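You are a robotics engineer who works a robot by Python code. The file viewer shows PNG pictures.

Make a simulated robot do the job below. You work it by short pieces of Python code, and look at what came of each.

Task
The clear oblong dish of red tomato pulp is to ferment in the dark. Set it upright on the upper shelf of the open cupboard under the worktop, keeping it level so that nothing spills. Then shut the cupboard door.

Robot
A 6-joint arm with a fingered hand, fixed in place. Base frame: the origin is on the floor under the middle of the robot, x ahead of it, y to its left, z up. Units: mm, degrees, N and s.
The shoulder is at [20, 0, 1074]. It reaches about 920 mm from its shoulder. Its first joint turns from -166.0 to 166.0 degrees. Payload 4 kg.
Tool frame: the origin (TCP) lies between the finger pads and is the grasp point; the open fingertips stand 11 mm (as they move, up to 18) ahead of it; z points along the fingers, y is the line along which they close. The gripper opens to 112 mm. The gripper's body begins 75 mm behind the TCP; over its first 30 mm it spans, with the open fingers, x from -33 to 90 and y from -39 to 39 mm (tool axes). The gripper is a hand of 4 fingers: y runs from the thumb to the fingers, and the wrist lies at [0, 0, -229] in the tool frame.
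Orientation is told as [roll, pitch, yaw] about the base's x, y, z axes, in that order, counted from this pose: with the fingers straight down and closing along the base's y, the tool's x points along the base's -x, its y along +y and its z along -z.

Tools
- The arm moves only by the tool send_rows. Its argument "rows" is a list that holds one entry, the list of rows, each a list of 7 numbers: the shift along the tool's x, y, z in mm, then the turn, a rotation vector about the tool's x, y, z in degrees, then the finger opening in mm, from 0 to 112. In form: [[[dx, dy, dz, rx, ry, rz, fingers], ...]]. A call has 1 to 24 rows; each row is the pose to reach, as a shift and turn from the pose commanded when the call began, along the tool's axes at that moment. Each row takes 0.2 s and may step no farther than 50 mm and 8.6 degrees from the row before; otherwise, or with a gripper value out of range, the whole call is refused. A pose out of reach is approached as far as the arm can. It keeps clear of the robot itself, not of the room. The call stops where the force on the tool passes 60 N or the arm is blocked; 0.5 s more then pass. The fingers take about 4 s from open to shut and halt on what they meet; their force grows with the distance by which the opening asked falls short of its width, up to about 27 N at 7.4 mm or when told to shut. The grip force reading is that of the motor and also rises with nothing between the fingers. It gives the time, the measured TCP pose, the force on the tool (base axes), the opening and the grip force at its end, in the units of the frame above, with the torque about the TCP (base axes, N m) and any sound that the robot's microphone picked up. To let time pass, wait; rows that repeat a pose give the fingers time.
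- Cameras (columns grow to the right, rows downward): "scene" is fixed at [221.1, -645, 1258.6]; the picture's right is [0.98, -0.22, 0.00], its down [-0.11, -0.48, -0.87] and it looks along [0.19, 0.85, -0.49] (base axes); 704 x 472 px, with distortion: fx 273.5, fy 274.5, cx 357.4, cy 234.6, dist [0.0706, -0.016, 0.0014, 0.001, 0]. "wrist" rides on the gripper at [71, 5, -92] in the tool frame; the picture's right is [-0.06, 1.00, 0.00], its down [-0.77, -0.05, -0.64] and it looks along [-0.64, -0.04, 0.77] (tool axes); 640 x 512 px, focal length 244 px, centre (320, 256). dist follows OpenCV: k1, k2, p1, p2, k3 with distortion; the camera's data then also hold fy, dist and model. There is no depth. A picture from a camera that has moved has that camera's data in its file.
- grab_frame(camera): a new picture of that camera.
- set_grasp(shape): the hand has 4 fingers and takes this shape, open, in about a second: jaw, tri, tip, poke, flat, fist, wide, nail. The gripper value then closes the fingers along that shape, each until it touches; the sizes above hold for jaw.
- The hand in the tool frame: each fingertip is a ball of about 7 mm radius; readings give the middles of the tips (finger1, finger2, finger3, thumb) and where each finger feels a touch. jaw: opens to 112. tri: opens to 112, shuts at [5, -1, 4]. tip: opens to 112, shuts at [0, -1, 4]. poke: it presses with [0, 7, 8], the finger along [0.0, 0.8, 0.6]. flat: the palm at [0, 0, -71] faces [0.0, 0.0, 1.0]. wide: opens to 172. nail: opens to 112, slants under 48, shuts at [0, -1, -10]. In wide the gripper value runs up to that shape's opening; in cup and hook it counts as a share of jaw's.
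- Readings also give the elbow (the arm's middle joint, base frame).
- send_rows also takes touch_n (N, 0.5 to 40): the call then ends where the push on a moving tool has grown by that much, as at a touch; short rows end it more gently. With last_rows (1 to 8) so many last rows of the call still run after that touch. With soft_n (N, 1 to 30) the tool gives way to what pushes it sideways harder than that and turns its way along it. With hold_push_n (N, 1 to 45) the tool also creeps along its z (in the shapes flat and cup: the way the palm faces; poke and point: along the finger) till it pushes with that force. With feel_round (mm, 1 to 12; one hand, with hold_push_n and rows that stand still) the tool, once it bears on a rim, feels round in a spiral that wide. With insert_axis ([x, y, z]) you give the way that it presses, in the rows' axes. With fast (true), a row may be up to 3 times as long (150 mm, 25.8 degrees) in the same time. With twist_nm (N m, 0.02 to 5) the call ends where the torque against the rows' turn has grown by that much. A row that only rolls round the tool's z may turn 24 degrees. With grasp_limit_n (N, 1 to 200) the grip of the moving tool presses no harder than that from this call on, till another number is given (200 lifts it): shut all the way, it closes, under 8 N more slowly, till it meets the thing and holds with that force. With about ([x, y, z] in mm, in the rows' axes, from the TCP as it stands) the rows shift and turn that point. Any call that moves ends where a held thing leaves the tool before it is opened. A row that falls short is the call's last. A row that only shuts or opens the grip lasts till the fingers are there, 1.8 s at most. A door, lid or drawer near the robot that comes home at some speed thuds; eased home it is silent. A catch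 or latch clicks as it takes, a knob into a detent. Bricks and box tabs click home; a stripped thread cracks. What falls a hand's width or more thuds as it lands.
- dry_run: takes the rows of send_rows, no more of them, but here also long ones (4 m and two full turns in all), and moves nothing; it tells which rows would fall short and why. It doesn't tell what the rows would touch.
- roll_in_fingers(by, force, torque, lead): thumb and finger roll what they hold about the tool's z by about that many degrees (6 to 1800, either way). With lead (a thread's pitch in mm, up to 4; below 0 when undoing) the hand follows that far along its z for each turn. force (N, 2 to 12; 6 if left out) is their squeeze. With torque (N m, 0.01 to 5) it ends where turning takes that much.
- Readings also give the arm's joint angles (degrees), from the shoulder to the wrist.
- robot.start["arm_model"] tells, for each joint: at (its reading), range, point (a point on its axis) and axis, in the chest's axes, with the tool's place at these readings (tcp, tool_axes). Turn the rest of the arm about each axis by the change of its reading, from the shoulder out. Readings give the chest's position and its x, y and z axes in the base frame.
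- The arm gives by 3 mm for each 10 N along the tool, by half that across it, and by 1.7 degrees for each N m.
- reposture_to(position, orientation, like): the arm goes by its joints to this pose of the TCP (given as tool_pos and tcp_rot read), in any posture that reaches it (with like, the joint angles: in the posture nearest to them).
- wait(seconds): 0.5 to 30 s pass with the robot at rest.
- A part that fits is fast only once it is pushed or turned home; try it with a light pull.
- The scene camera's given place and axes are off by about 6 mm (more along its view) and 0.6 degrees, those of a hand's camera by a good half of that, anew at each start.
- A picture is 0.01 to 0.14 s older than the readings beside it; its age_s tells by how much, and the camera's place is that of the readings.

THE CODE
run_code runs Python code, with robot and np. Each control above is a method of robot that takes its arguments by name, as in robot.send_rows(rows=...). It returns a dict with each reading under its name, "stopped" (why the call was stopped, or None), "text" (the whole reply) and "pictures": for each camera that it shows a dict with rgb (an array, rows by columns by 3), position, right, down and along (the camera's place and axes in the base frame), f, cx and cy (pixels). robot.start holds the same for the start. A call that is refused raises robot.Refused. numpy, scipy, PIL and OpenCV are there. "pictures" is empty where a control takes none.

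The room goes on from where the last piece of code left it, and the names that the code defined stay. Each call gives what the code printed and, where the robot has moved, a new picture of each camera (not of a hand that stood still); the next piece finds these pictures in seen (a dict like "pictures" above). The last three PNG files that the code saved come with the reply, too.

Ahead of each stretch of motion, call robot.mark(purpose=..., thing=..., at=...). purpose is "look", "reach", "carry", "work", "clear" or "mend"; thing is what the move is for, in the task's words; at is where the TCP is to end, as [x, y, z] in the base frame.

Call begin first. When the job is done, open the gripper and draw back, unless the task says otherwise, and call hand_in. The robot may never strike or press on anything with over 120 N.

Request:
begin()

```text
The code runs in /workdir/runs/start0.
t: 0.0
tool_pos: [398.4, 36.4, 1199.8]
tcp_rot: [0.1, -0.1, -0.1]
contact_force: [0.3, -0.2, -0.2]
torque: [0.0, -0.03, -0.05]
opening: 112.3
gripper_force: 0.0
shape: jaw
fingertips: [[18.6, 61.4, 5.4], [-0.3, 62.3, 4.8], [-19.3, 62.2, 5.2], [0.1, -64.3, 2.6]]
joint angles: [-5.3, 6.0, 0.0, 96.4, -0.3, 77.6, -84.4]
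elbow: [95.2, 9.4, 1455.6]
chest position: [0.6, -0.2, 1074.5]
chest axes: [[1.0, 0.0, 0.0], [0.0, 1.0, 0.0], [0.0, 0.0, 1.0]]
at 0 s; pictures: scene, wrist
```

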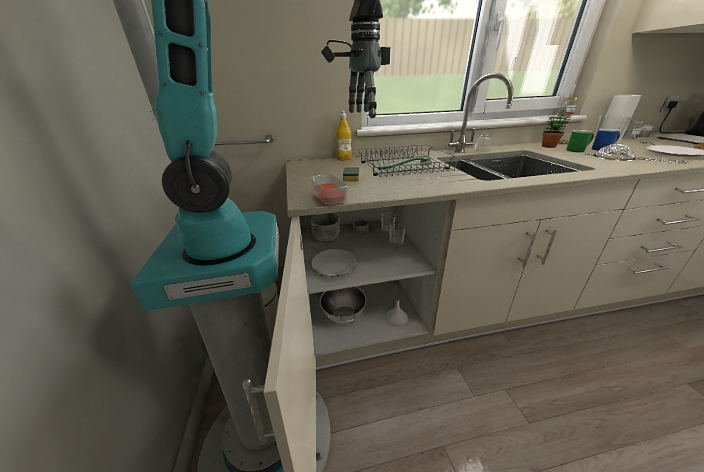

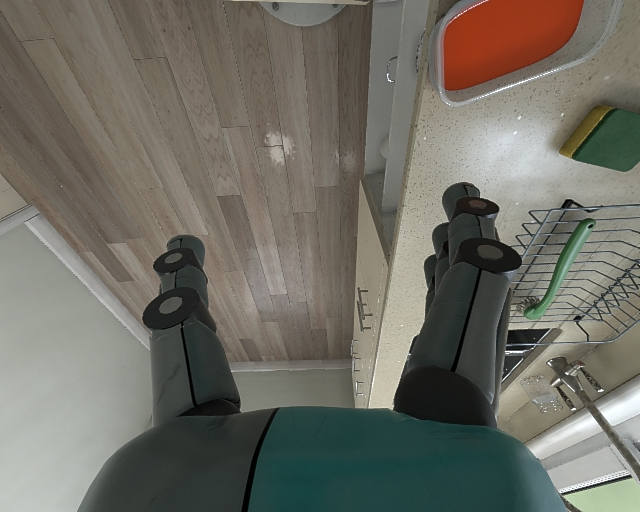

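```python
import json, cv2
from PIL import Image
s=robot.start
for k,v in s.items():
    if k!='pictures': print(k,':',v)
for n,p in s['pictures'].items():
    print(n,{k:v for k,v in p.items() if k!='rgb'})
sc=s['pictures']['scene']; wr=s['pictures']['wrist']
def crop(p,x0,y0,x1,y1,z,name):
    im=Image.fromarray(np.asarray(p['rgb'] if isinstance(p,dict) else p).astype(np.uint8)).crop((x0,y0,x1,y1)).resize((int((x1-x0)*z),int((y1-y0)*z)),Image.BICUBIC); im.save(name)
crop(sc,260,140,480,380,5,'a.png')
crop(wr,340,0,640,250,4,'b.png')
crop(sc,0,0,704,472,2,'c.png')
```

```text
stopped : None
text : t: 0.0
tool_pos: [398.4, 36.4, 1199.8]
tcp_rot: [0.1, -0.1, -0.1]
contact_force: [0.3, -0.2, -0.2]
torque: [0.0, -0.03, -0.05]
opening: 112.3
gripper_force: 0.0
shape: jaw
fingertips: [[18.6, 61.4, 5.4], [-0.3, 62.3, 4.8], [-19.3, 62.2, 5.2], [0.1, -64.3, 2.6]]
joint angles: [-5.3, 6.0, 0.0, 96.4, -0.3, 77.6, -84.4]
elbow: [95.2, 9.4, 1455.6]
chest position: [0.6, -0.2, 1074.5]
chest axes: [[1.0, 0.0, 0.0], [0.0, 1.0, 0.0], [0.0, 0.0, 1.0]]
t : 0.0
tool_pos : [398.4, 36.4, 1199.8]
tcp_rot : [0.1, -0.1, -0.1]
contact_force : [0.3, -0.2, -0.2]
torque : [0.0, -0.03, -0.05]
opening : 112.3
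gripper_force : 0.0
shape : jaw
fingertips : [[18.6, 61.4, 5.4], [-0.3, 62.3, 4.8], [-19.3, 62.2, 5.2], [0.1, -64.3, 2.6]]
joint angles : [-5.3, 6.0, 0.0, 96.4, -0.3, 77.6, -84.4]
elbow : [95.2, 9.4, 1455.6]
chest position : [0.6, -0.2, 1074.5]
chest axes : [[1.0, 0.0, 0.0], [0.0, 1.0, 0.0], [0.0, 0.0, 1.0]]
arm_model : {'at': [-5.27, 5.98, 0.0, 96.43, -0.33, 77.6, -84.4], 'range': [[-164.0, 164.0], [-84.0, 118.0], [0.0, 0.0], [2.0, 147.0], [-84.0, 84.0], [-115.0, 115.0], [-172.0, 172.0]], 'point': [[20.0, 0.0, -164.7], [20.0, 0.0, 0.0], [32.1, 1.1, 115.9], [97.2, 7.1, 382.5], [322.9, 27.9, 370.8], [398.4, 35.3, 354.1], [398.4, 35.4, 284.1]], 'axis': [[0.0, 0.0, -1.0], [-0.0918, 0.9958, 0.0], [0.0, 0.0, 0.0], [-0.0918, 0.9958, 0.0], [-0.2139, -0.0197, -0.9767], [-0.0973, 0.9952, 0.0012], [-0.0001, 0.0012, -1.0]], 'slides': [False, False, False, False, False, False, False], 'tcp': [398.3, 35.6, 125.4], 'tool_axes': [[-1.0, 0.0002, 0.0001], [0.0002, 1.0, 0.0012], [-0.0001, 0.0012, -1.0]]}
scene {'position': array([ 221.1, -645. , 1258.6]), 'right': array([ 0.9755, -0.2201,  0.    ]), 'down': array([-0.1089, -0.4828, -0.8689]), 'along': array([ 0.1913,  0.8476, -0.4949]), 'f': 273.5, 'cx': 357.4, 'cy': 234.6, 'fy': 274.5, 'dist': array([ 0.0706, -0.016 ,  0.0014,  0.001 ,  0.    ]), 'model': 'radial', 'age_s': 0.055}
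wrist {'position': array([ 326.8,   40.8, 1291.4]), 'right': array([6.490e-02, 9.979e-01, 7.000e-04]), 'down': array([ 0.7646, -0.0502,  0.6426]), 'along': array([ 0.6412, -0.0412, -0.7662]), 'f': 243.7, 'cx': 320.0, 'cy': 256.0, 'age_s': 0.056}
at 0 s; pictures: a.png, b.png, c.png
```

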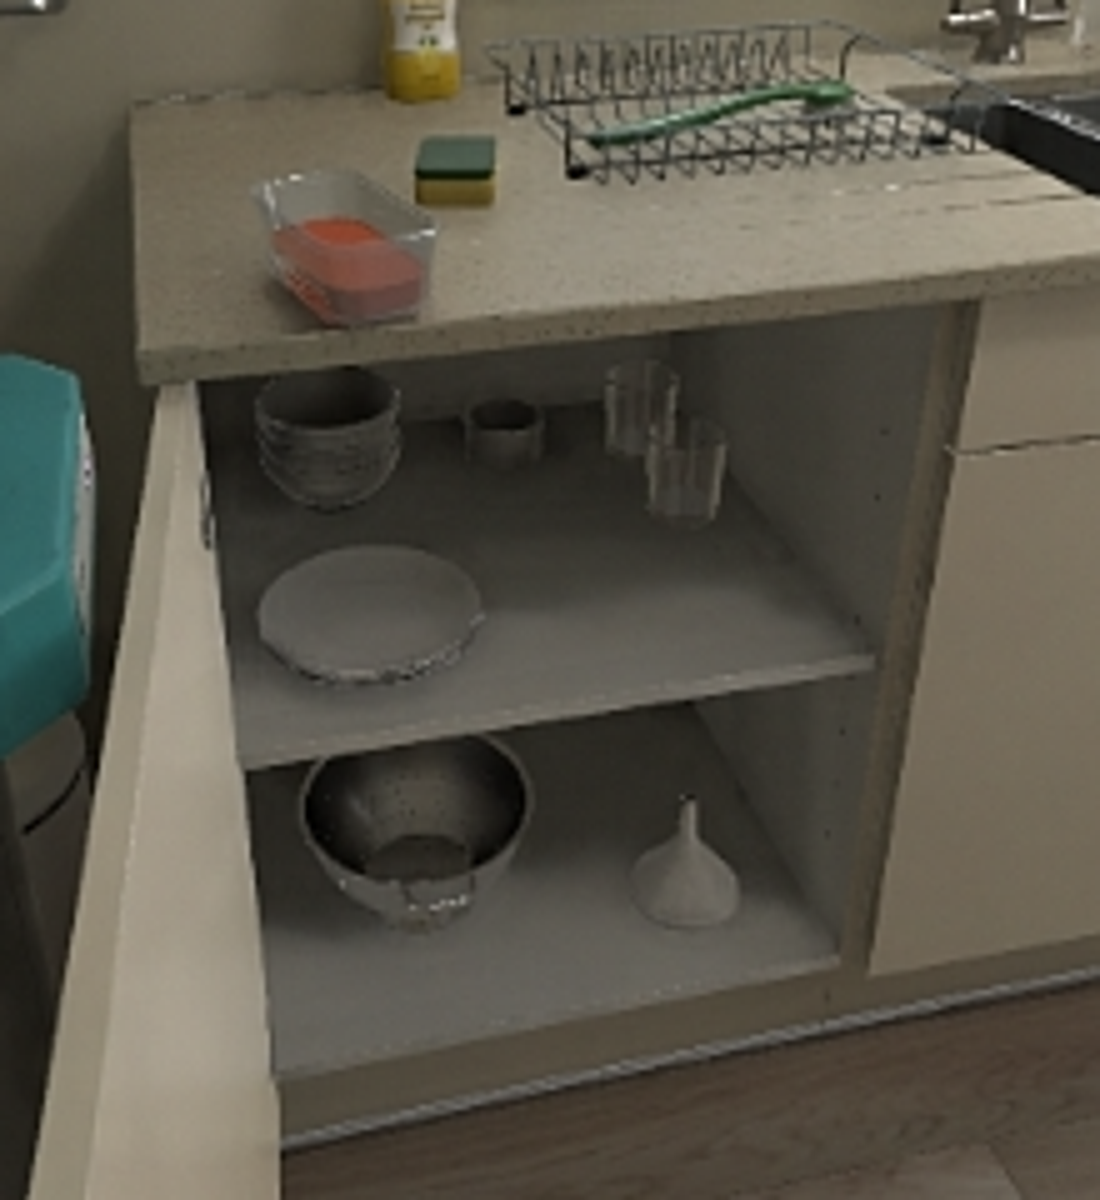

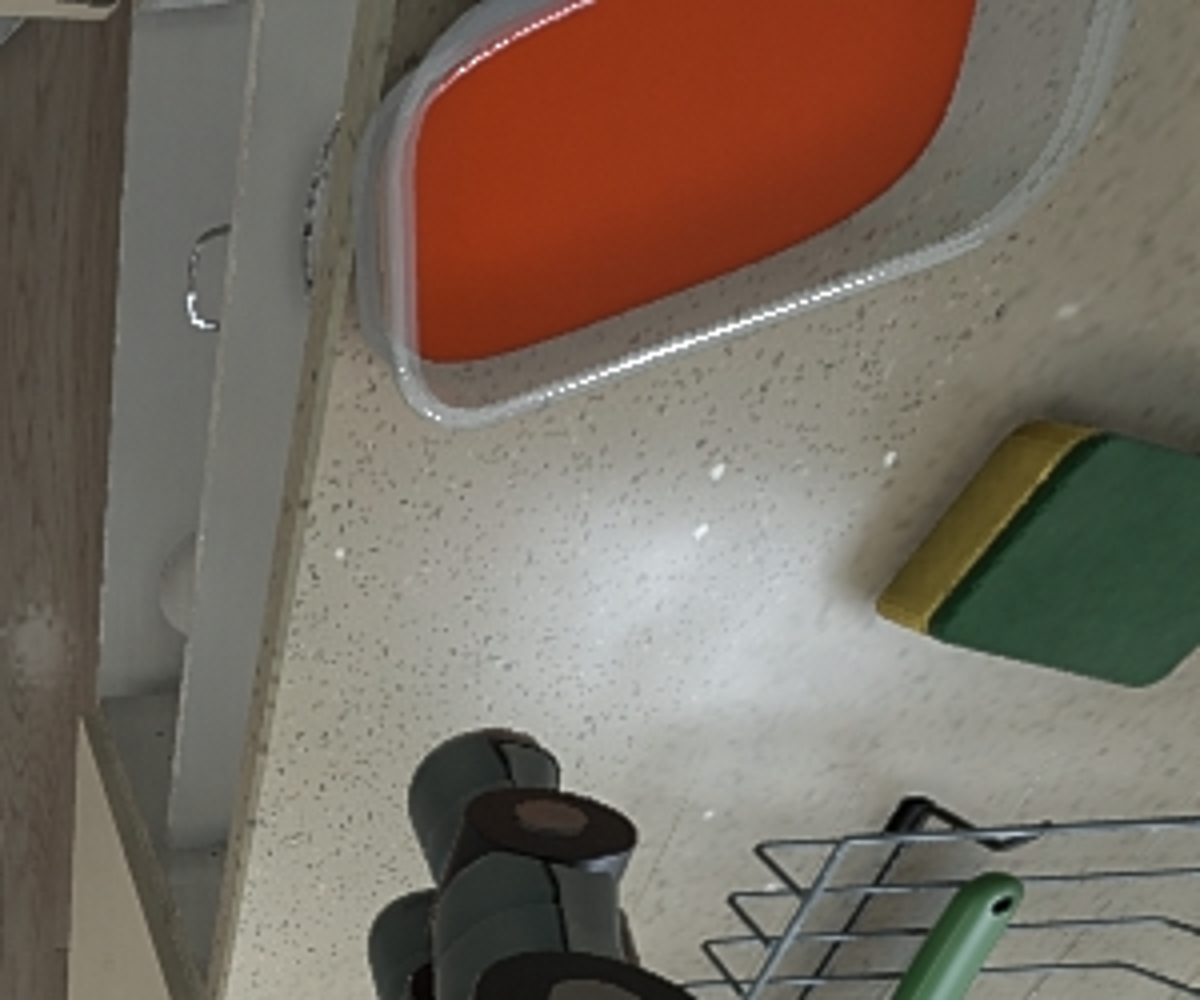

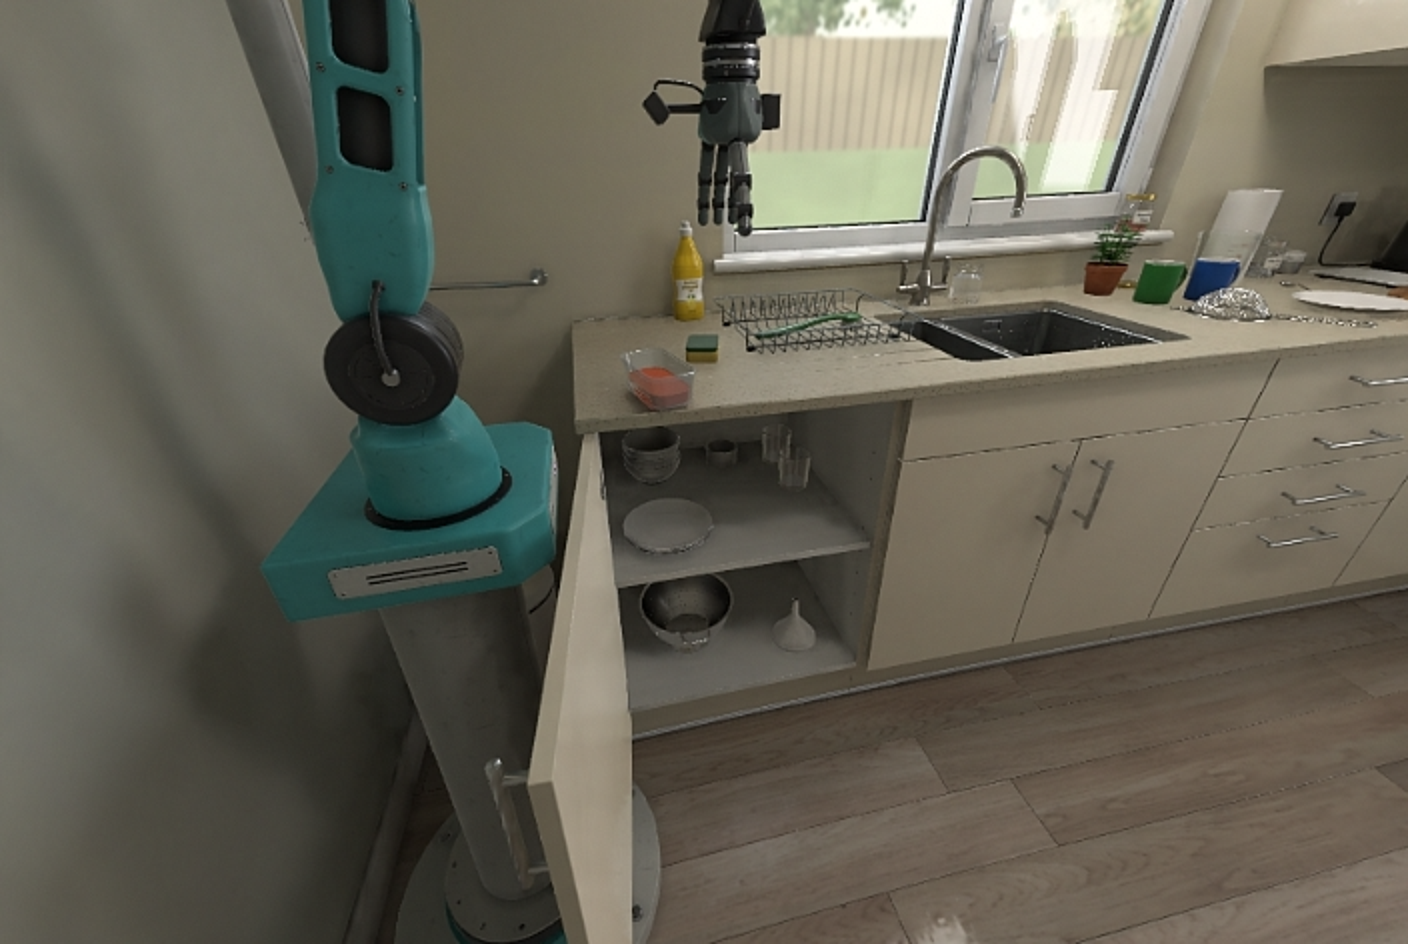

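```python
from scipy.spatial.transform import Rotation as Rot
np.set_printoptions(precision=1,suppress=True,linewidth=160)
def ray(p,u,v):
    if 'dist' in p:
        K=np.array([[p['f'],0,p['cx']],[0,p['fy'],p['cy']],[0,0,1.]])
        x,y=cv2.undistortPoints(np.array([[[u,v]]],float),K,np.array(p['dist'],float))[0,0]
    else:
        x=(u-p['cx'])/p['f']; y=(v-p['cy'])/p['f']
    d=np.array(p['along'])+x*np.array(p['right'])+y*np.array(p['down'])
    return np.array(p['position'],float), d/np.linalg.norm(d)
def proj(p,X):
    X=np.atleast_2d(np.array(X,float))-p['position']
    c=np.stack([X@p['right'],X@p['down'],X@p['along']],1)
    if 'dist' in p:
        K=np.array([[p['f'],0,p['cx']],[0,p['fy'],p['cy']],[0,0,1.]])
        return cv2.projectPoints(c,np.zeros(3),np.zeros(3),K,np.array(p['dist'],float))[0][:,0]
    return np.stack([p['cx']+p['f']*c[:,0]/c[:,2],p['cy']+p['f']*c[:,1]/c[:,2]],1)
def tri(*obs):
    A=np.zeros((3,3));b=np.zeros(3);rs=[]
    for p,u,v in obs:
        o,d=ray(p,u,v);M=np.eye(3)-np.outer(d,d);A+=M;b+=M@o;rs.append((o,M))
    X=np.linalg.solve(A,b)
    return X,[round(float(np.linalg.norm(M@(X-o))),1) for o,M in rs]
def onp(p,u,v,ax,val):
    o,d=ray(p,u,v);return o+d*(val-o[ax])/d[ax]
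print('shelf FR',tri((sc,435,271.4),(wr,382,212)))
print('bottom FR',tri((sc,260+838/5,140+957/5),(wr,340+100/4,697/4)))
print('sponge', tri((sc,260+494/5,140+204/5),(wr,340+878/4,608/4)))
print('rack foot', tri((sc,260+577/5,140+174/5),(wr,340+915/4,805/4)))
print('door bottom-left next', tri((sc,260+870/5,140+975/5),(wr,340+80/4,715/4)))
# average several frames for less grain
def avg(cam,n=8):
    fr=[robot.grab_frame(camera=cam)['pictures'][cam] for i in range(n)]
    p=dict(fr[-1]); p['rgb']=np.mean([f['rgb'].astype(float) for f in fr],0); return p
sc=avg('scene'); wr=avg('wrist')
from PIL import ImageDraw
def gcrop(p,x0,y0,x1,y1,z,name,step=10,gam=1.0,pts=None,lines=None):
    a=np.asarray(p['rgb']).astype(float); a=255*(a/255)**gam
    im=Image.fromarray(a.astype(np.uint8)).crop((x0,y0,x1,y1)).resize((int((x1-x0)*z),int((y1-y0)*z)),Image.BICUBIC)
    d=ImageDraw.Draw(im)
    f=lambda u,v:((u-x0+0.5)*z,(v-y0+0.5)*z)
    if step:
        for u in range(-(-x0//step)*step,x1,step):
            d.line([f(u,y0-0.5),(f(u,0)[0],8)],fill=(255,255,0)); d.text((f(u,0)[0]+2,8),str(u),fill=(255,255,0))
            for v in range(-(-y0//step)*step,y1,step):
                a_,b_=f(u,v); d.ellipse([a_-1,b_-1,a_+1,b_+1],fill=(0,255,255))
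        for v in range(-(-y0//step)*step,y1,step):
            d.text((2,f(0,v)[1]-4),str(v),fill=(255,255,0))
    if pts is not None:
        for u,v in proj(p,pts):
            a_,b_=f(u,v); d.ellipse([a_-2,b_-2,a_+2,b_+2],outline=(255,0,255))
    if lines is not None:
        for L in lines:
            d.line([f(u,v) for u,v in proj(p,L)],fill=(0,255,0))
    im.save(name)
gcrop(sc,300,160,370,220,16,'a.png')
gcrop(wr,410,0,640,130,6,'b.png',step=20)
gcrop(sc,230,200,340,472,5,'c.png',step=20)
```

```text
shelf FR (array([777.7, 236. , 515.2]), [5.6, 5.6])
bottom FR (array([785.4, 228. , 144.8]), [4.5, 4.5])
sponge (array([467.3, 405.8, 896.3]), [3.3, 3.3])
rack foot (array([555.8, 469.6, 896. ]), [3.4, 3.4])
door bottom-left next (array([809.3, 205.8, 138.6]), [4.0, 4.0])
at 0 s; pictures: a.png, b.png, c.png
```

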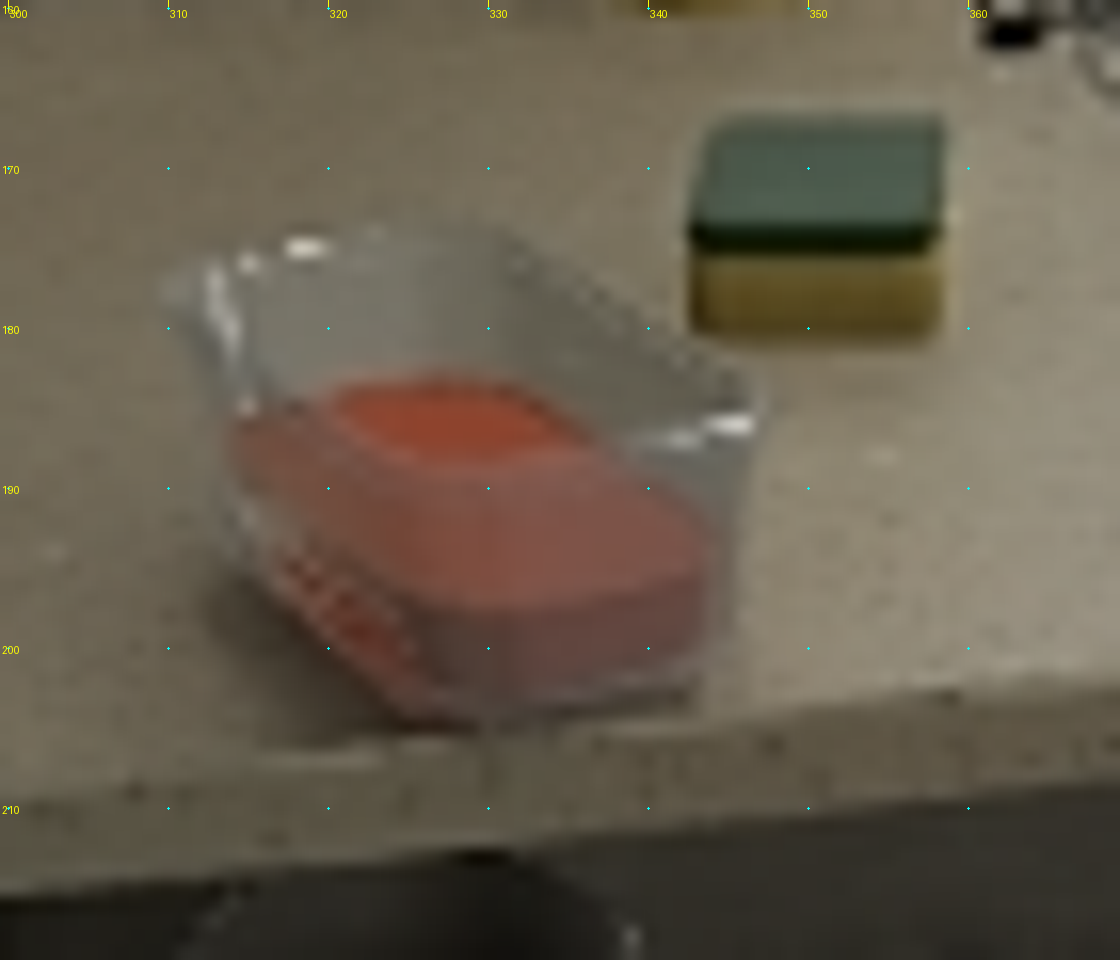

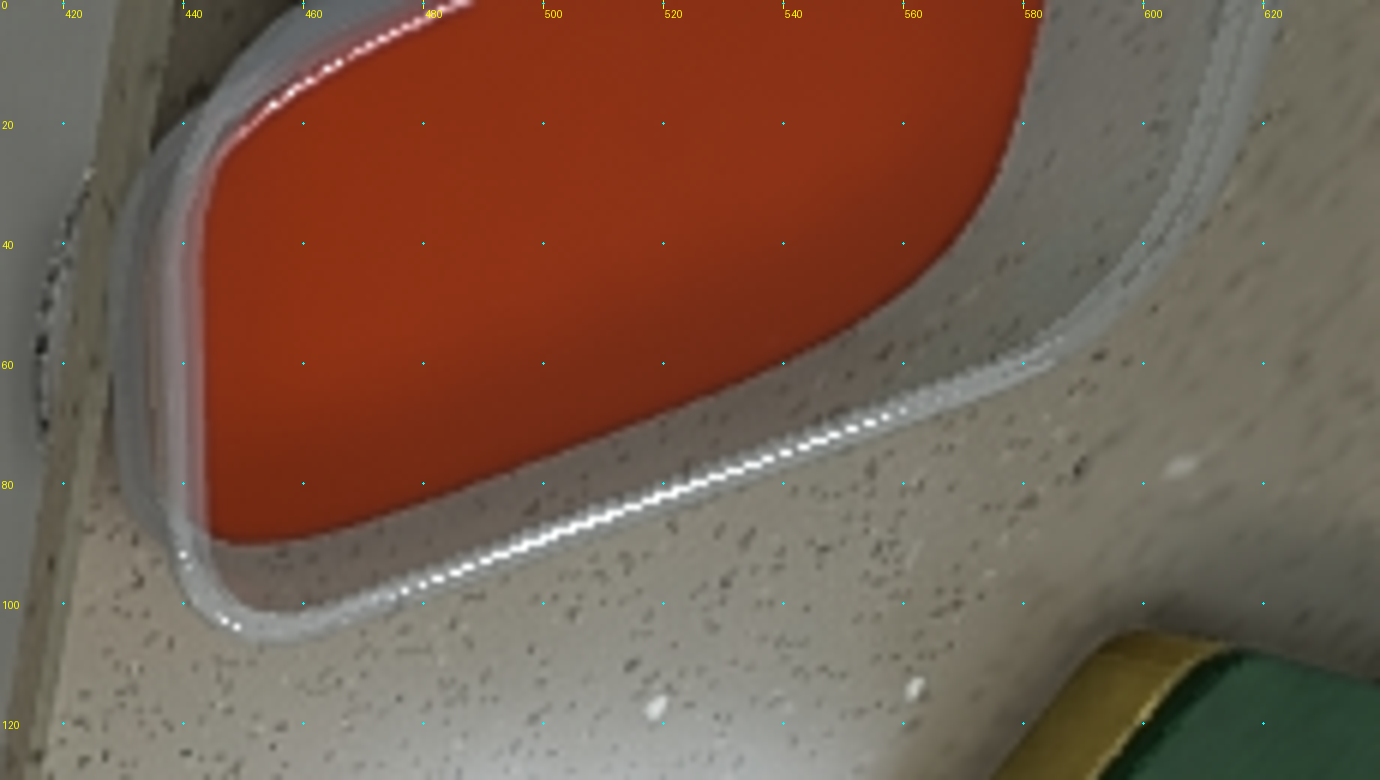

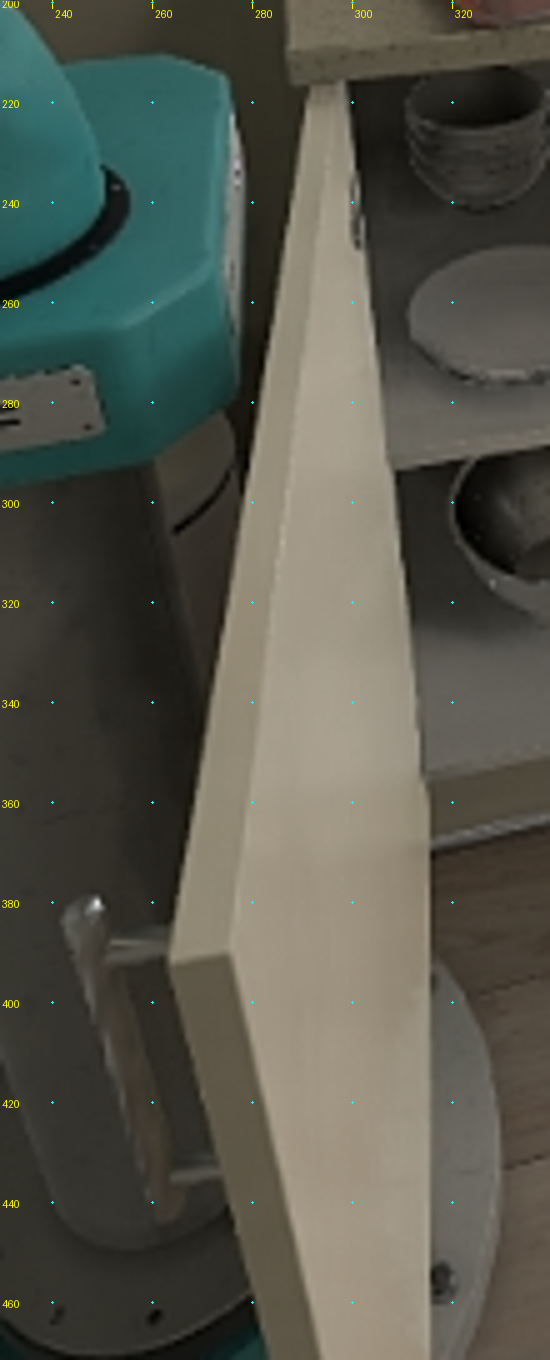

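```python
for z in (890,897,904):
    print('z',z)
    print(' scene top edge',[onp(sc,u,v,2,z) for u,v in [(287.5,210.5),(300,209.2),(368,202),(455,194.5)]])
    print(' wrist top edge',[onp(wr,u,v,2,z) for u,v in [(438,0),(417,128),(398,245)]])
for z in (945,955,965,975):
    print('z',z)
    print(' scene rim',[onp(sc,u,v,2,z) for u,v in [(309.5,177.5),(328,173.5),(339,179),(347.3,185),(337,187.3),(326,188.3),(317,183)]])
    print(' wrist rim',[onp(wr,u,v,2,z) for u,v in [(621,0),(603,47),(560,70.5),(480,99),(445,104),(436.5,60),(440,25),(470,2)]])
print('door top', [onp(sc,u,v,2,860) for u,v in [(263.5,391.5),(275.7,390),(291.5,217),(297,217)]])
print('door top', [onp(sc,u,v,2,865) for u,v in [(263.5,391.5),(275.7,390),(291.5,217),(297,217)]])
gcrop(wr,200,0,440,60,6,'a.png',step=20,gam=0.7)
gcrop(sc,280,190,470,380,7,'b.png',step=20,gam=0.7)
gcrop(wr,340,0,460,280,5,'c.png',step=20,gam=0.7)
```

```text
z 890
 scene top edge [array([179.3, 187.4, 890. ]), array([218.6, 189. , 890. ]), array([448.8, 198.4, 890. ]), array([771.9, 193.7, 890. ])]
 wrist top edge [array([290.4, 178.6, 890. ]), array([423.4, 179.9, 890. ]), array([643.6, 182.4, 890. ])]
z 897
 scene top edge [array([180.1, 171.6, 897. ]), array([218.6, 173.2, 897. ]), array([444.4, 182.3, 897. ]), array([761.4, 177.8, 897. ])]
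 wrist top edge [array([291.1, 176.2, 897. ]), array([421.7, 177.5, 897. ]), array([638.1, 179.9, 897. ])]
z 904
 scene top edge [array([180.9, 155.8, 904. ]), array([218.7, 157.3, 904. ]), array([440.1, 166.3, 904. ]), array([751. , 161.8, 904. ])]
 wrist top edge [array([291.7, 173.8, 904. ]), array([420., 175., 904.]), array([632.6, 177.5, 904. ])]
z 945
 scene rim [array([264.6, 337.3, 945. ]), array([336.2, 370.7, 945. ]), array([366.3, 297.9, 945. ]), array([383.4, 229.4, 945. ]), array([345.8, 214.8, 945. ]), array([309.1, 213.3, 945. ]), array([285.3, 271.7, 945. ])]
 wrist rim [array([307.1, 340. , 945. ]), array([342.8, 346.2, 945. ]), array([360.8, 311.3, 945. ]), array([382.9, 230.6, 945. ]), array([385.5, 189.8, 945. ]), array([342.3, 169.4, 945. ]), array([313.8, 166.2, 945. ]), array([298.9, 191.7, 945. ])]
z 955
 scene rim [array([263.2, 305.9, 955. ]), array([332.6, 338.3, 955. ]), array([361.6, 267.8, 955. ]), array([378.2, 201.5, 955. ]), array([341.8, 187.4, 955. ]), array([306.3, 185.9, 955. ]), array([283.3, 242.5, 955. ])]
 wrist rim [array([307.7, 331.4, 955. ]), array([342.3, 337.4, 955. ]), array([359.8, 303.5, 955. ]), array([381.3, 225.1, 955. ]), array([383.8, 185.5, 955. ]), array([341.8, 165.7, 955. ]), array([314.2, 162.6, 955. ]), array([299.7, 187.3, 955. ])]
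z 965
 scene rim [array([261.8, 274.6, 965. ]), array([328.9, 305.9, 965. ]), array([357. , 237.7, 965. ]), array([373. , 173.6, 965. ]), array([337.9, 160. , 965. ]), array([303.5, 158.5, 965. ]), array([281.2, 213.3, 965. ])]
 wrist rim [array([308.3, 322.7, 965. ]), array([341.9, 328.6, 965. ]), array([358.8, 295.7, 965. ]), array([379.7, 219.6, 965. ]), array([382.1, 181.2, 965. ]), array([341.4, 162. , 965. ]), array([314.6, 159. , 965. ]), array([300.5, 183. , 965. ])]
z 975
 scene rim [array([260.4, 243.3, 975. ]), array([325.2, 273.5, 975. ]), array([352.4, 207.7, 975. ]), array([367.8, 145.8, 975. ]), array([333.9, 132.6, 975. ]), array([300.7, 131.2, 975. ]), array([279.2, 184. , 975. ])]
 wrist rim [array([308.8, 314.1, 975. ]), array([341.4, 319.8, 975. ]), array([357.8, 287.9, 975. ]), array([378.1, 214.1, 975. ]), array([380.4, 176.9, 975. ]), array([340.9, 158.3, 975. ]), array([314.9, 155.3, 975. ]), array([301.3, 178.6, 975. ])]
door top [array([ 141.4, -378.8,  860. ]), array([ 158.4, -380.8,  860. ]), array([188.4, 200. , 860. ]), array([206.1, 196.1, 860. ])]
door top [array([ 142.4, -382.1,  865. ]), array([ 159.2, -384.1,  865. ]), array([188.9, 189.4, 865. ]), array([206.3, 185.5, 865. ])]
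at 0 s; pictures: a.png, b.png, c.png
```

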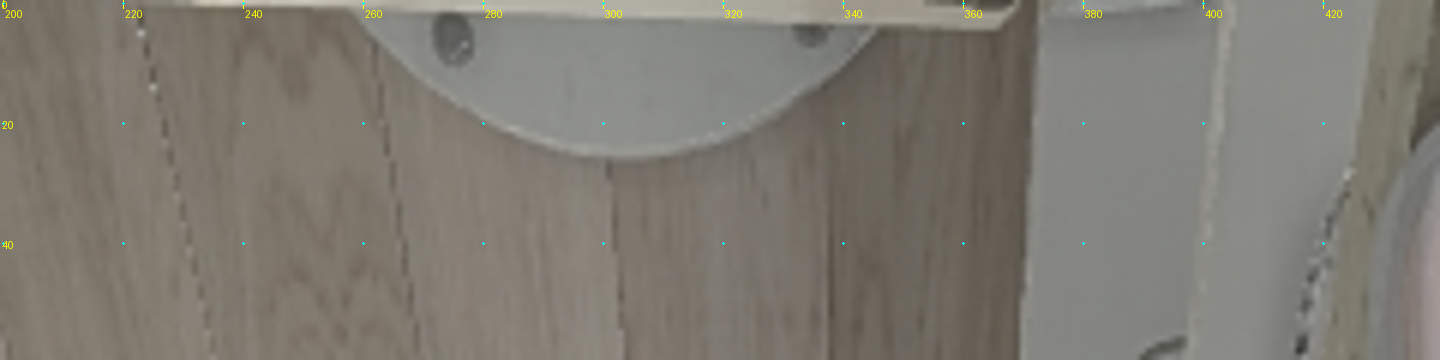

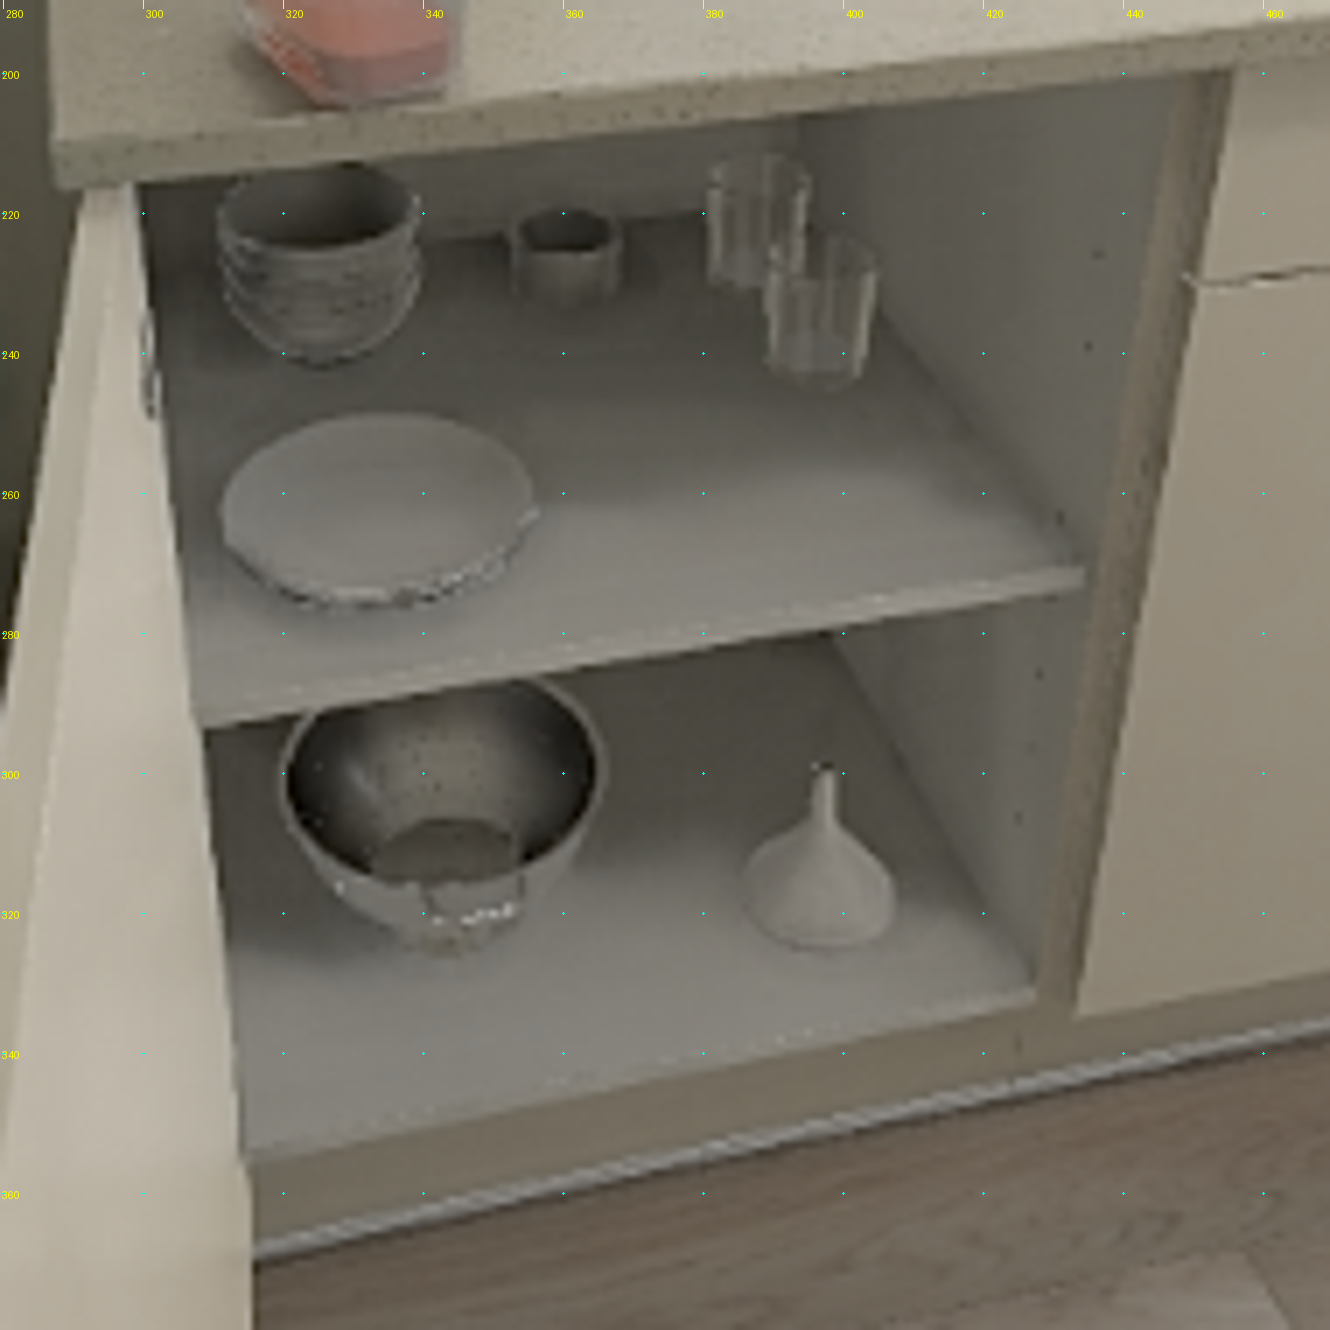

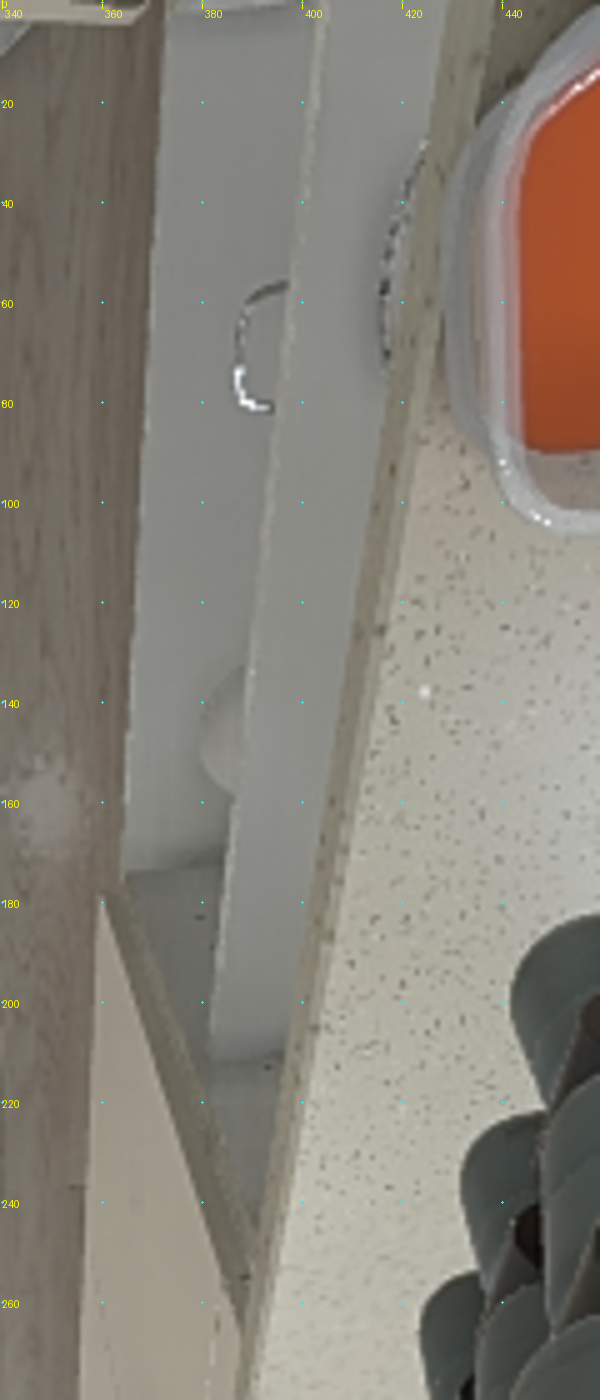

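```python
from scipy.optimize import least_squares
def sdf_rr(P,cx,cy,a,L,W,r):
    c,s_=np.cos(np.radians(a)),np.sin(np.radians(a))
    d=P[:,:2]-[cx,cy]; u=np.abs(d@[c,s_])-(L/2-r); v=np.abs(d@[-s_,c])-(W/2-r)
    return np.hypot(np.maximum(u,0),np.maximum(v,0))+np.minimum(np.maximum(u,v),0)-r
def rr(cx,cy,a,L,W,r,z):
    pts=[]
    for k,(su,sv) in enumerate([(1,1),(-1,1),(-1,-1),(1,-1)]):
        for t in np.linspace(0,90,8):
            t=np.radians(t+90*k); pts.append([su*(L/2-r)+r*np.cos(t),sv*(W/2-r)+r*np.sin(t)])
    pts.append(pts[0]); pts=np.array(pts)
    c,s_=np.cos(np.radians(a)),np.sin(np.radians(a))
    return np.c_[cx+pts[:,0]*c-pts[:,1]*s_,cy+pts[:,0]*s_+pts[:,1]*c,np.full(len(pts),z)]
cv=lambda L,x0,y0,z:[(x0+a/z-0.5,y0+b/z-0.5) for a,b in L]
wrim=cv([(1275,5),(1262,80),(1225,185),(1160,290),(1100,340),(1040,375),(900,422),(700,492),(500,570),(380,615),(280,643),(225,632),(180,580),(163,500),(162,400),(162,260),(175,170),(215,90),(270,25),(300,3)],410,0,6)
for z in (954,958,962):
    P=np.array([onp(wr,u,v,2,z) for u,v in wrim])
    f=least_squares(lambda q:sdf_rr(P,*q),[322,250,105,175,92,25])
    print(z,f.x,np.round(f.fun,1))
    if z==958: dq=f.x
gcrop(sc,300,160,370,220,16,'a.png',lines=[rr(*dq,958),rr(*dq[:3],dq[3]-14,dq[4]-14,20,897)])
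gcrop(wr,410,0,640,130,6,'b.png',step=20,lines=[rr(*dq,958),rr(*dq[:3],dq[3]-14,dq[4]-14,20,897)])
print('plate',[onp(sc,u,v,2,540) for u,v in [(311,263),(356.5,261),(334,248.5),(333,274.5)]])
print('glass',[onp(sc,u,v,2,515) for u,v in [(396,245),(389,241),(403,241),(387,230),(360,233),(326,241)]])
print('shelf edge',[onp(sc,u,v,2,515) for u,v in [(308,290.5),(370,280.5),(434.5,270.5)]],[onp(wr,u,v,2,515) for u,v in [(404.3,2),(394,104),(382,210)]])
R0=np.diag([-1.,1,-1])
def Rof(rpy): return Rot.from_euler('xyz',rpy,degrees=True).as_matrix()@R0
def rpyof(R): return Rot.from_matrix(R@R0.T).as_euler('xyz',degrees=True)
def toolcam(p,r):
    R=Rof(r['tcp_rot']);t=np.array(r['tool_pos']);q=dict(p)
    q['position']=R.T@(p['position']-t)
    for k in('right','down','along'):q[k]=R.T@p[k]
    return q
wt=toolcam(wr,s)
print({k:np.round(wt[k],3).tolist() for k in ('position','right','down','along')})
print('f1',[onp(wt,u,v,0,27.5) for u,v in [(477,205),(490,253),(440,395)]])
print('th',[onp(wt,u,v,0,9) for u,v in [(174,259),(171,305),(215,412)]])
gcrop(wr,120,160,540,440,3,'c.png',step=20,gam=0.6)
print(proj(wt,s['fingertips']))
```

```text
954 [325.9 250.9 105.2 171.3  93.2  24.7] [-1.4  0.2  0.2  1.3  0.3 -0.1 -0.7 -0.8  0.4  0.9 -0.  -0.9 -0.8  0.9  0.6 -0.  -0.  -0.3  0.1  0.2]
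958 [325.9 248.5 105.2 169.3  92.1  24.4] [-1.4  0.2  0.2  1.2  0.3 -0.1 -0.7 -0.8  0.4  0.9 -0.  -0.9 -0.8  0.9  0.6 -0.  -0.  -0.3  0.1  0.2]
962 [325.9 246.  105.2 167.3  91.   24.1] [-1.4  0.2  0.2  1.2  0.3 -0.1 -0.7 -0.8  0.4  0.9 -0.  -0.9 -0.8  0.9  0.6 -0.  -0.  -0.3  0.1  0.2]
plate [array([239.5, 381.6, 540. ]), array([441.8, 351.4, 540. ]), array([357.6, 477.9, 540. ]), array([323.7, 277.7, 540. ])]
glass [array([678.5, 479.9, 515. ]), array([656.1, 525.7, 515. ]), array([727.8, 509.6, 515. ]), array([683.3, 642.8, 515. ]), array([526.5, 642.8, 515. ]), array([332. , 598.8, 515. ])]
shelf edge [array([214.4, 230.1, 515. ]), array([474.4, 234.9, 515. ]), array([771.9, 240.4, 515. ])] [array([254.7, 233.5, 515. ]), array([449.2, 235.9, 515. ]), array([776. , 235.2, 515. ])]
{'position': [71.448, 4.435, -91.717], 'right': [-0.063, 0.998, 0.001], 'down': [-0.766, -0.048, -0.641], 'along': [-0.64, -0.041, 0.767]}
f1 [array([ 27.5,  56.1, -15.5]), array([ 27.5,  47.1, -41.2]), array([ 27.5,  21.2, -75.8])]
th [array([  9. , -60.9, -14.2]), array([  9. , -50.2, -39. ]), array([  9. , -24. , -71.5])]
[[458.7 199.6]
 [449.3 235.9]
 [439.  264.6]
 [191.  250.8]]
at 0 s; pictures: a.png, b.png, c.png
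```

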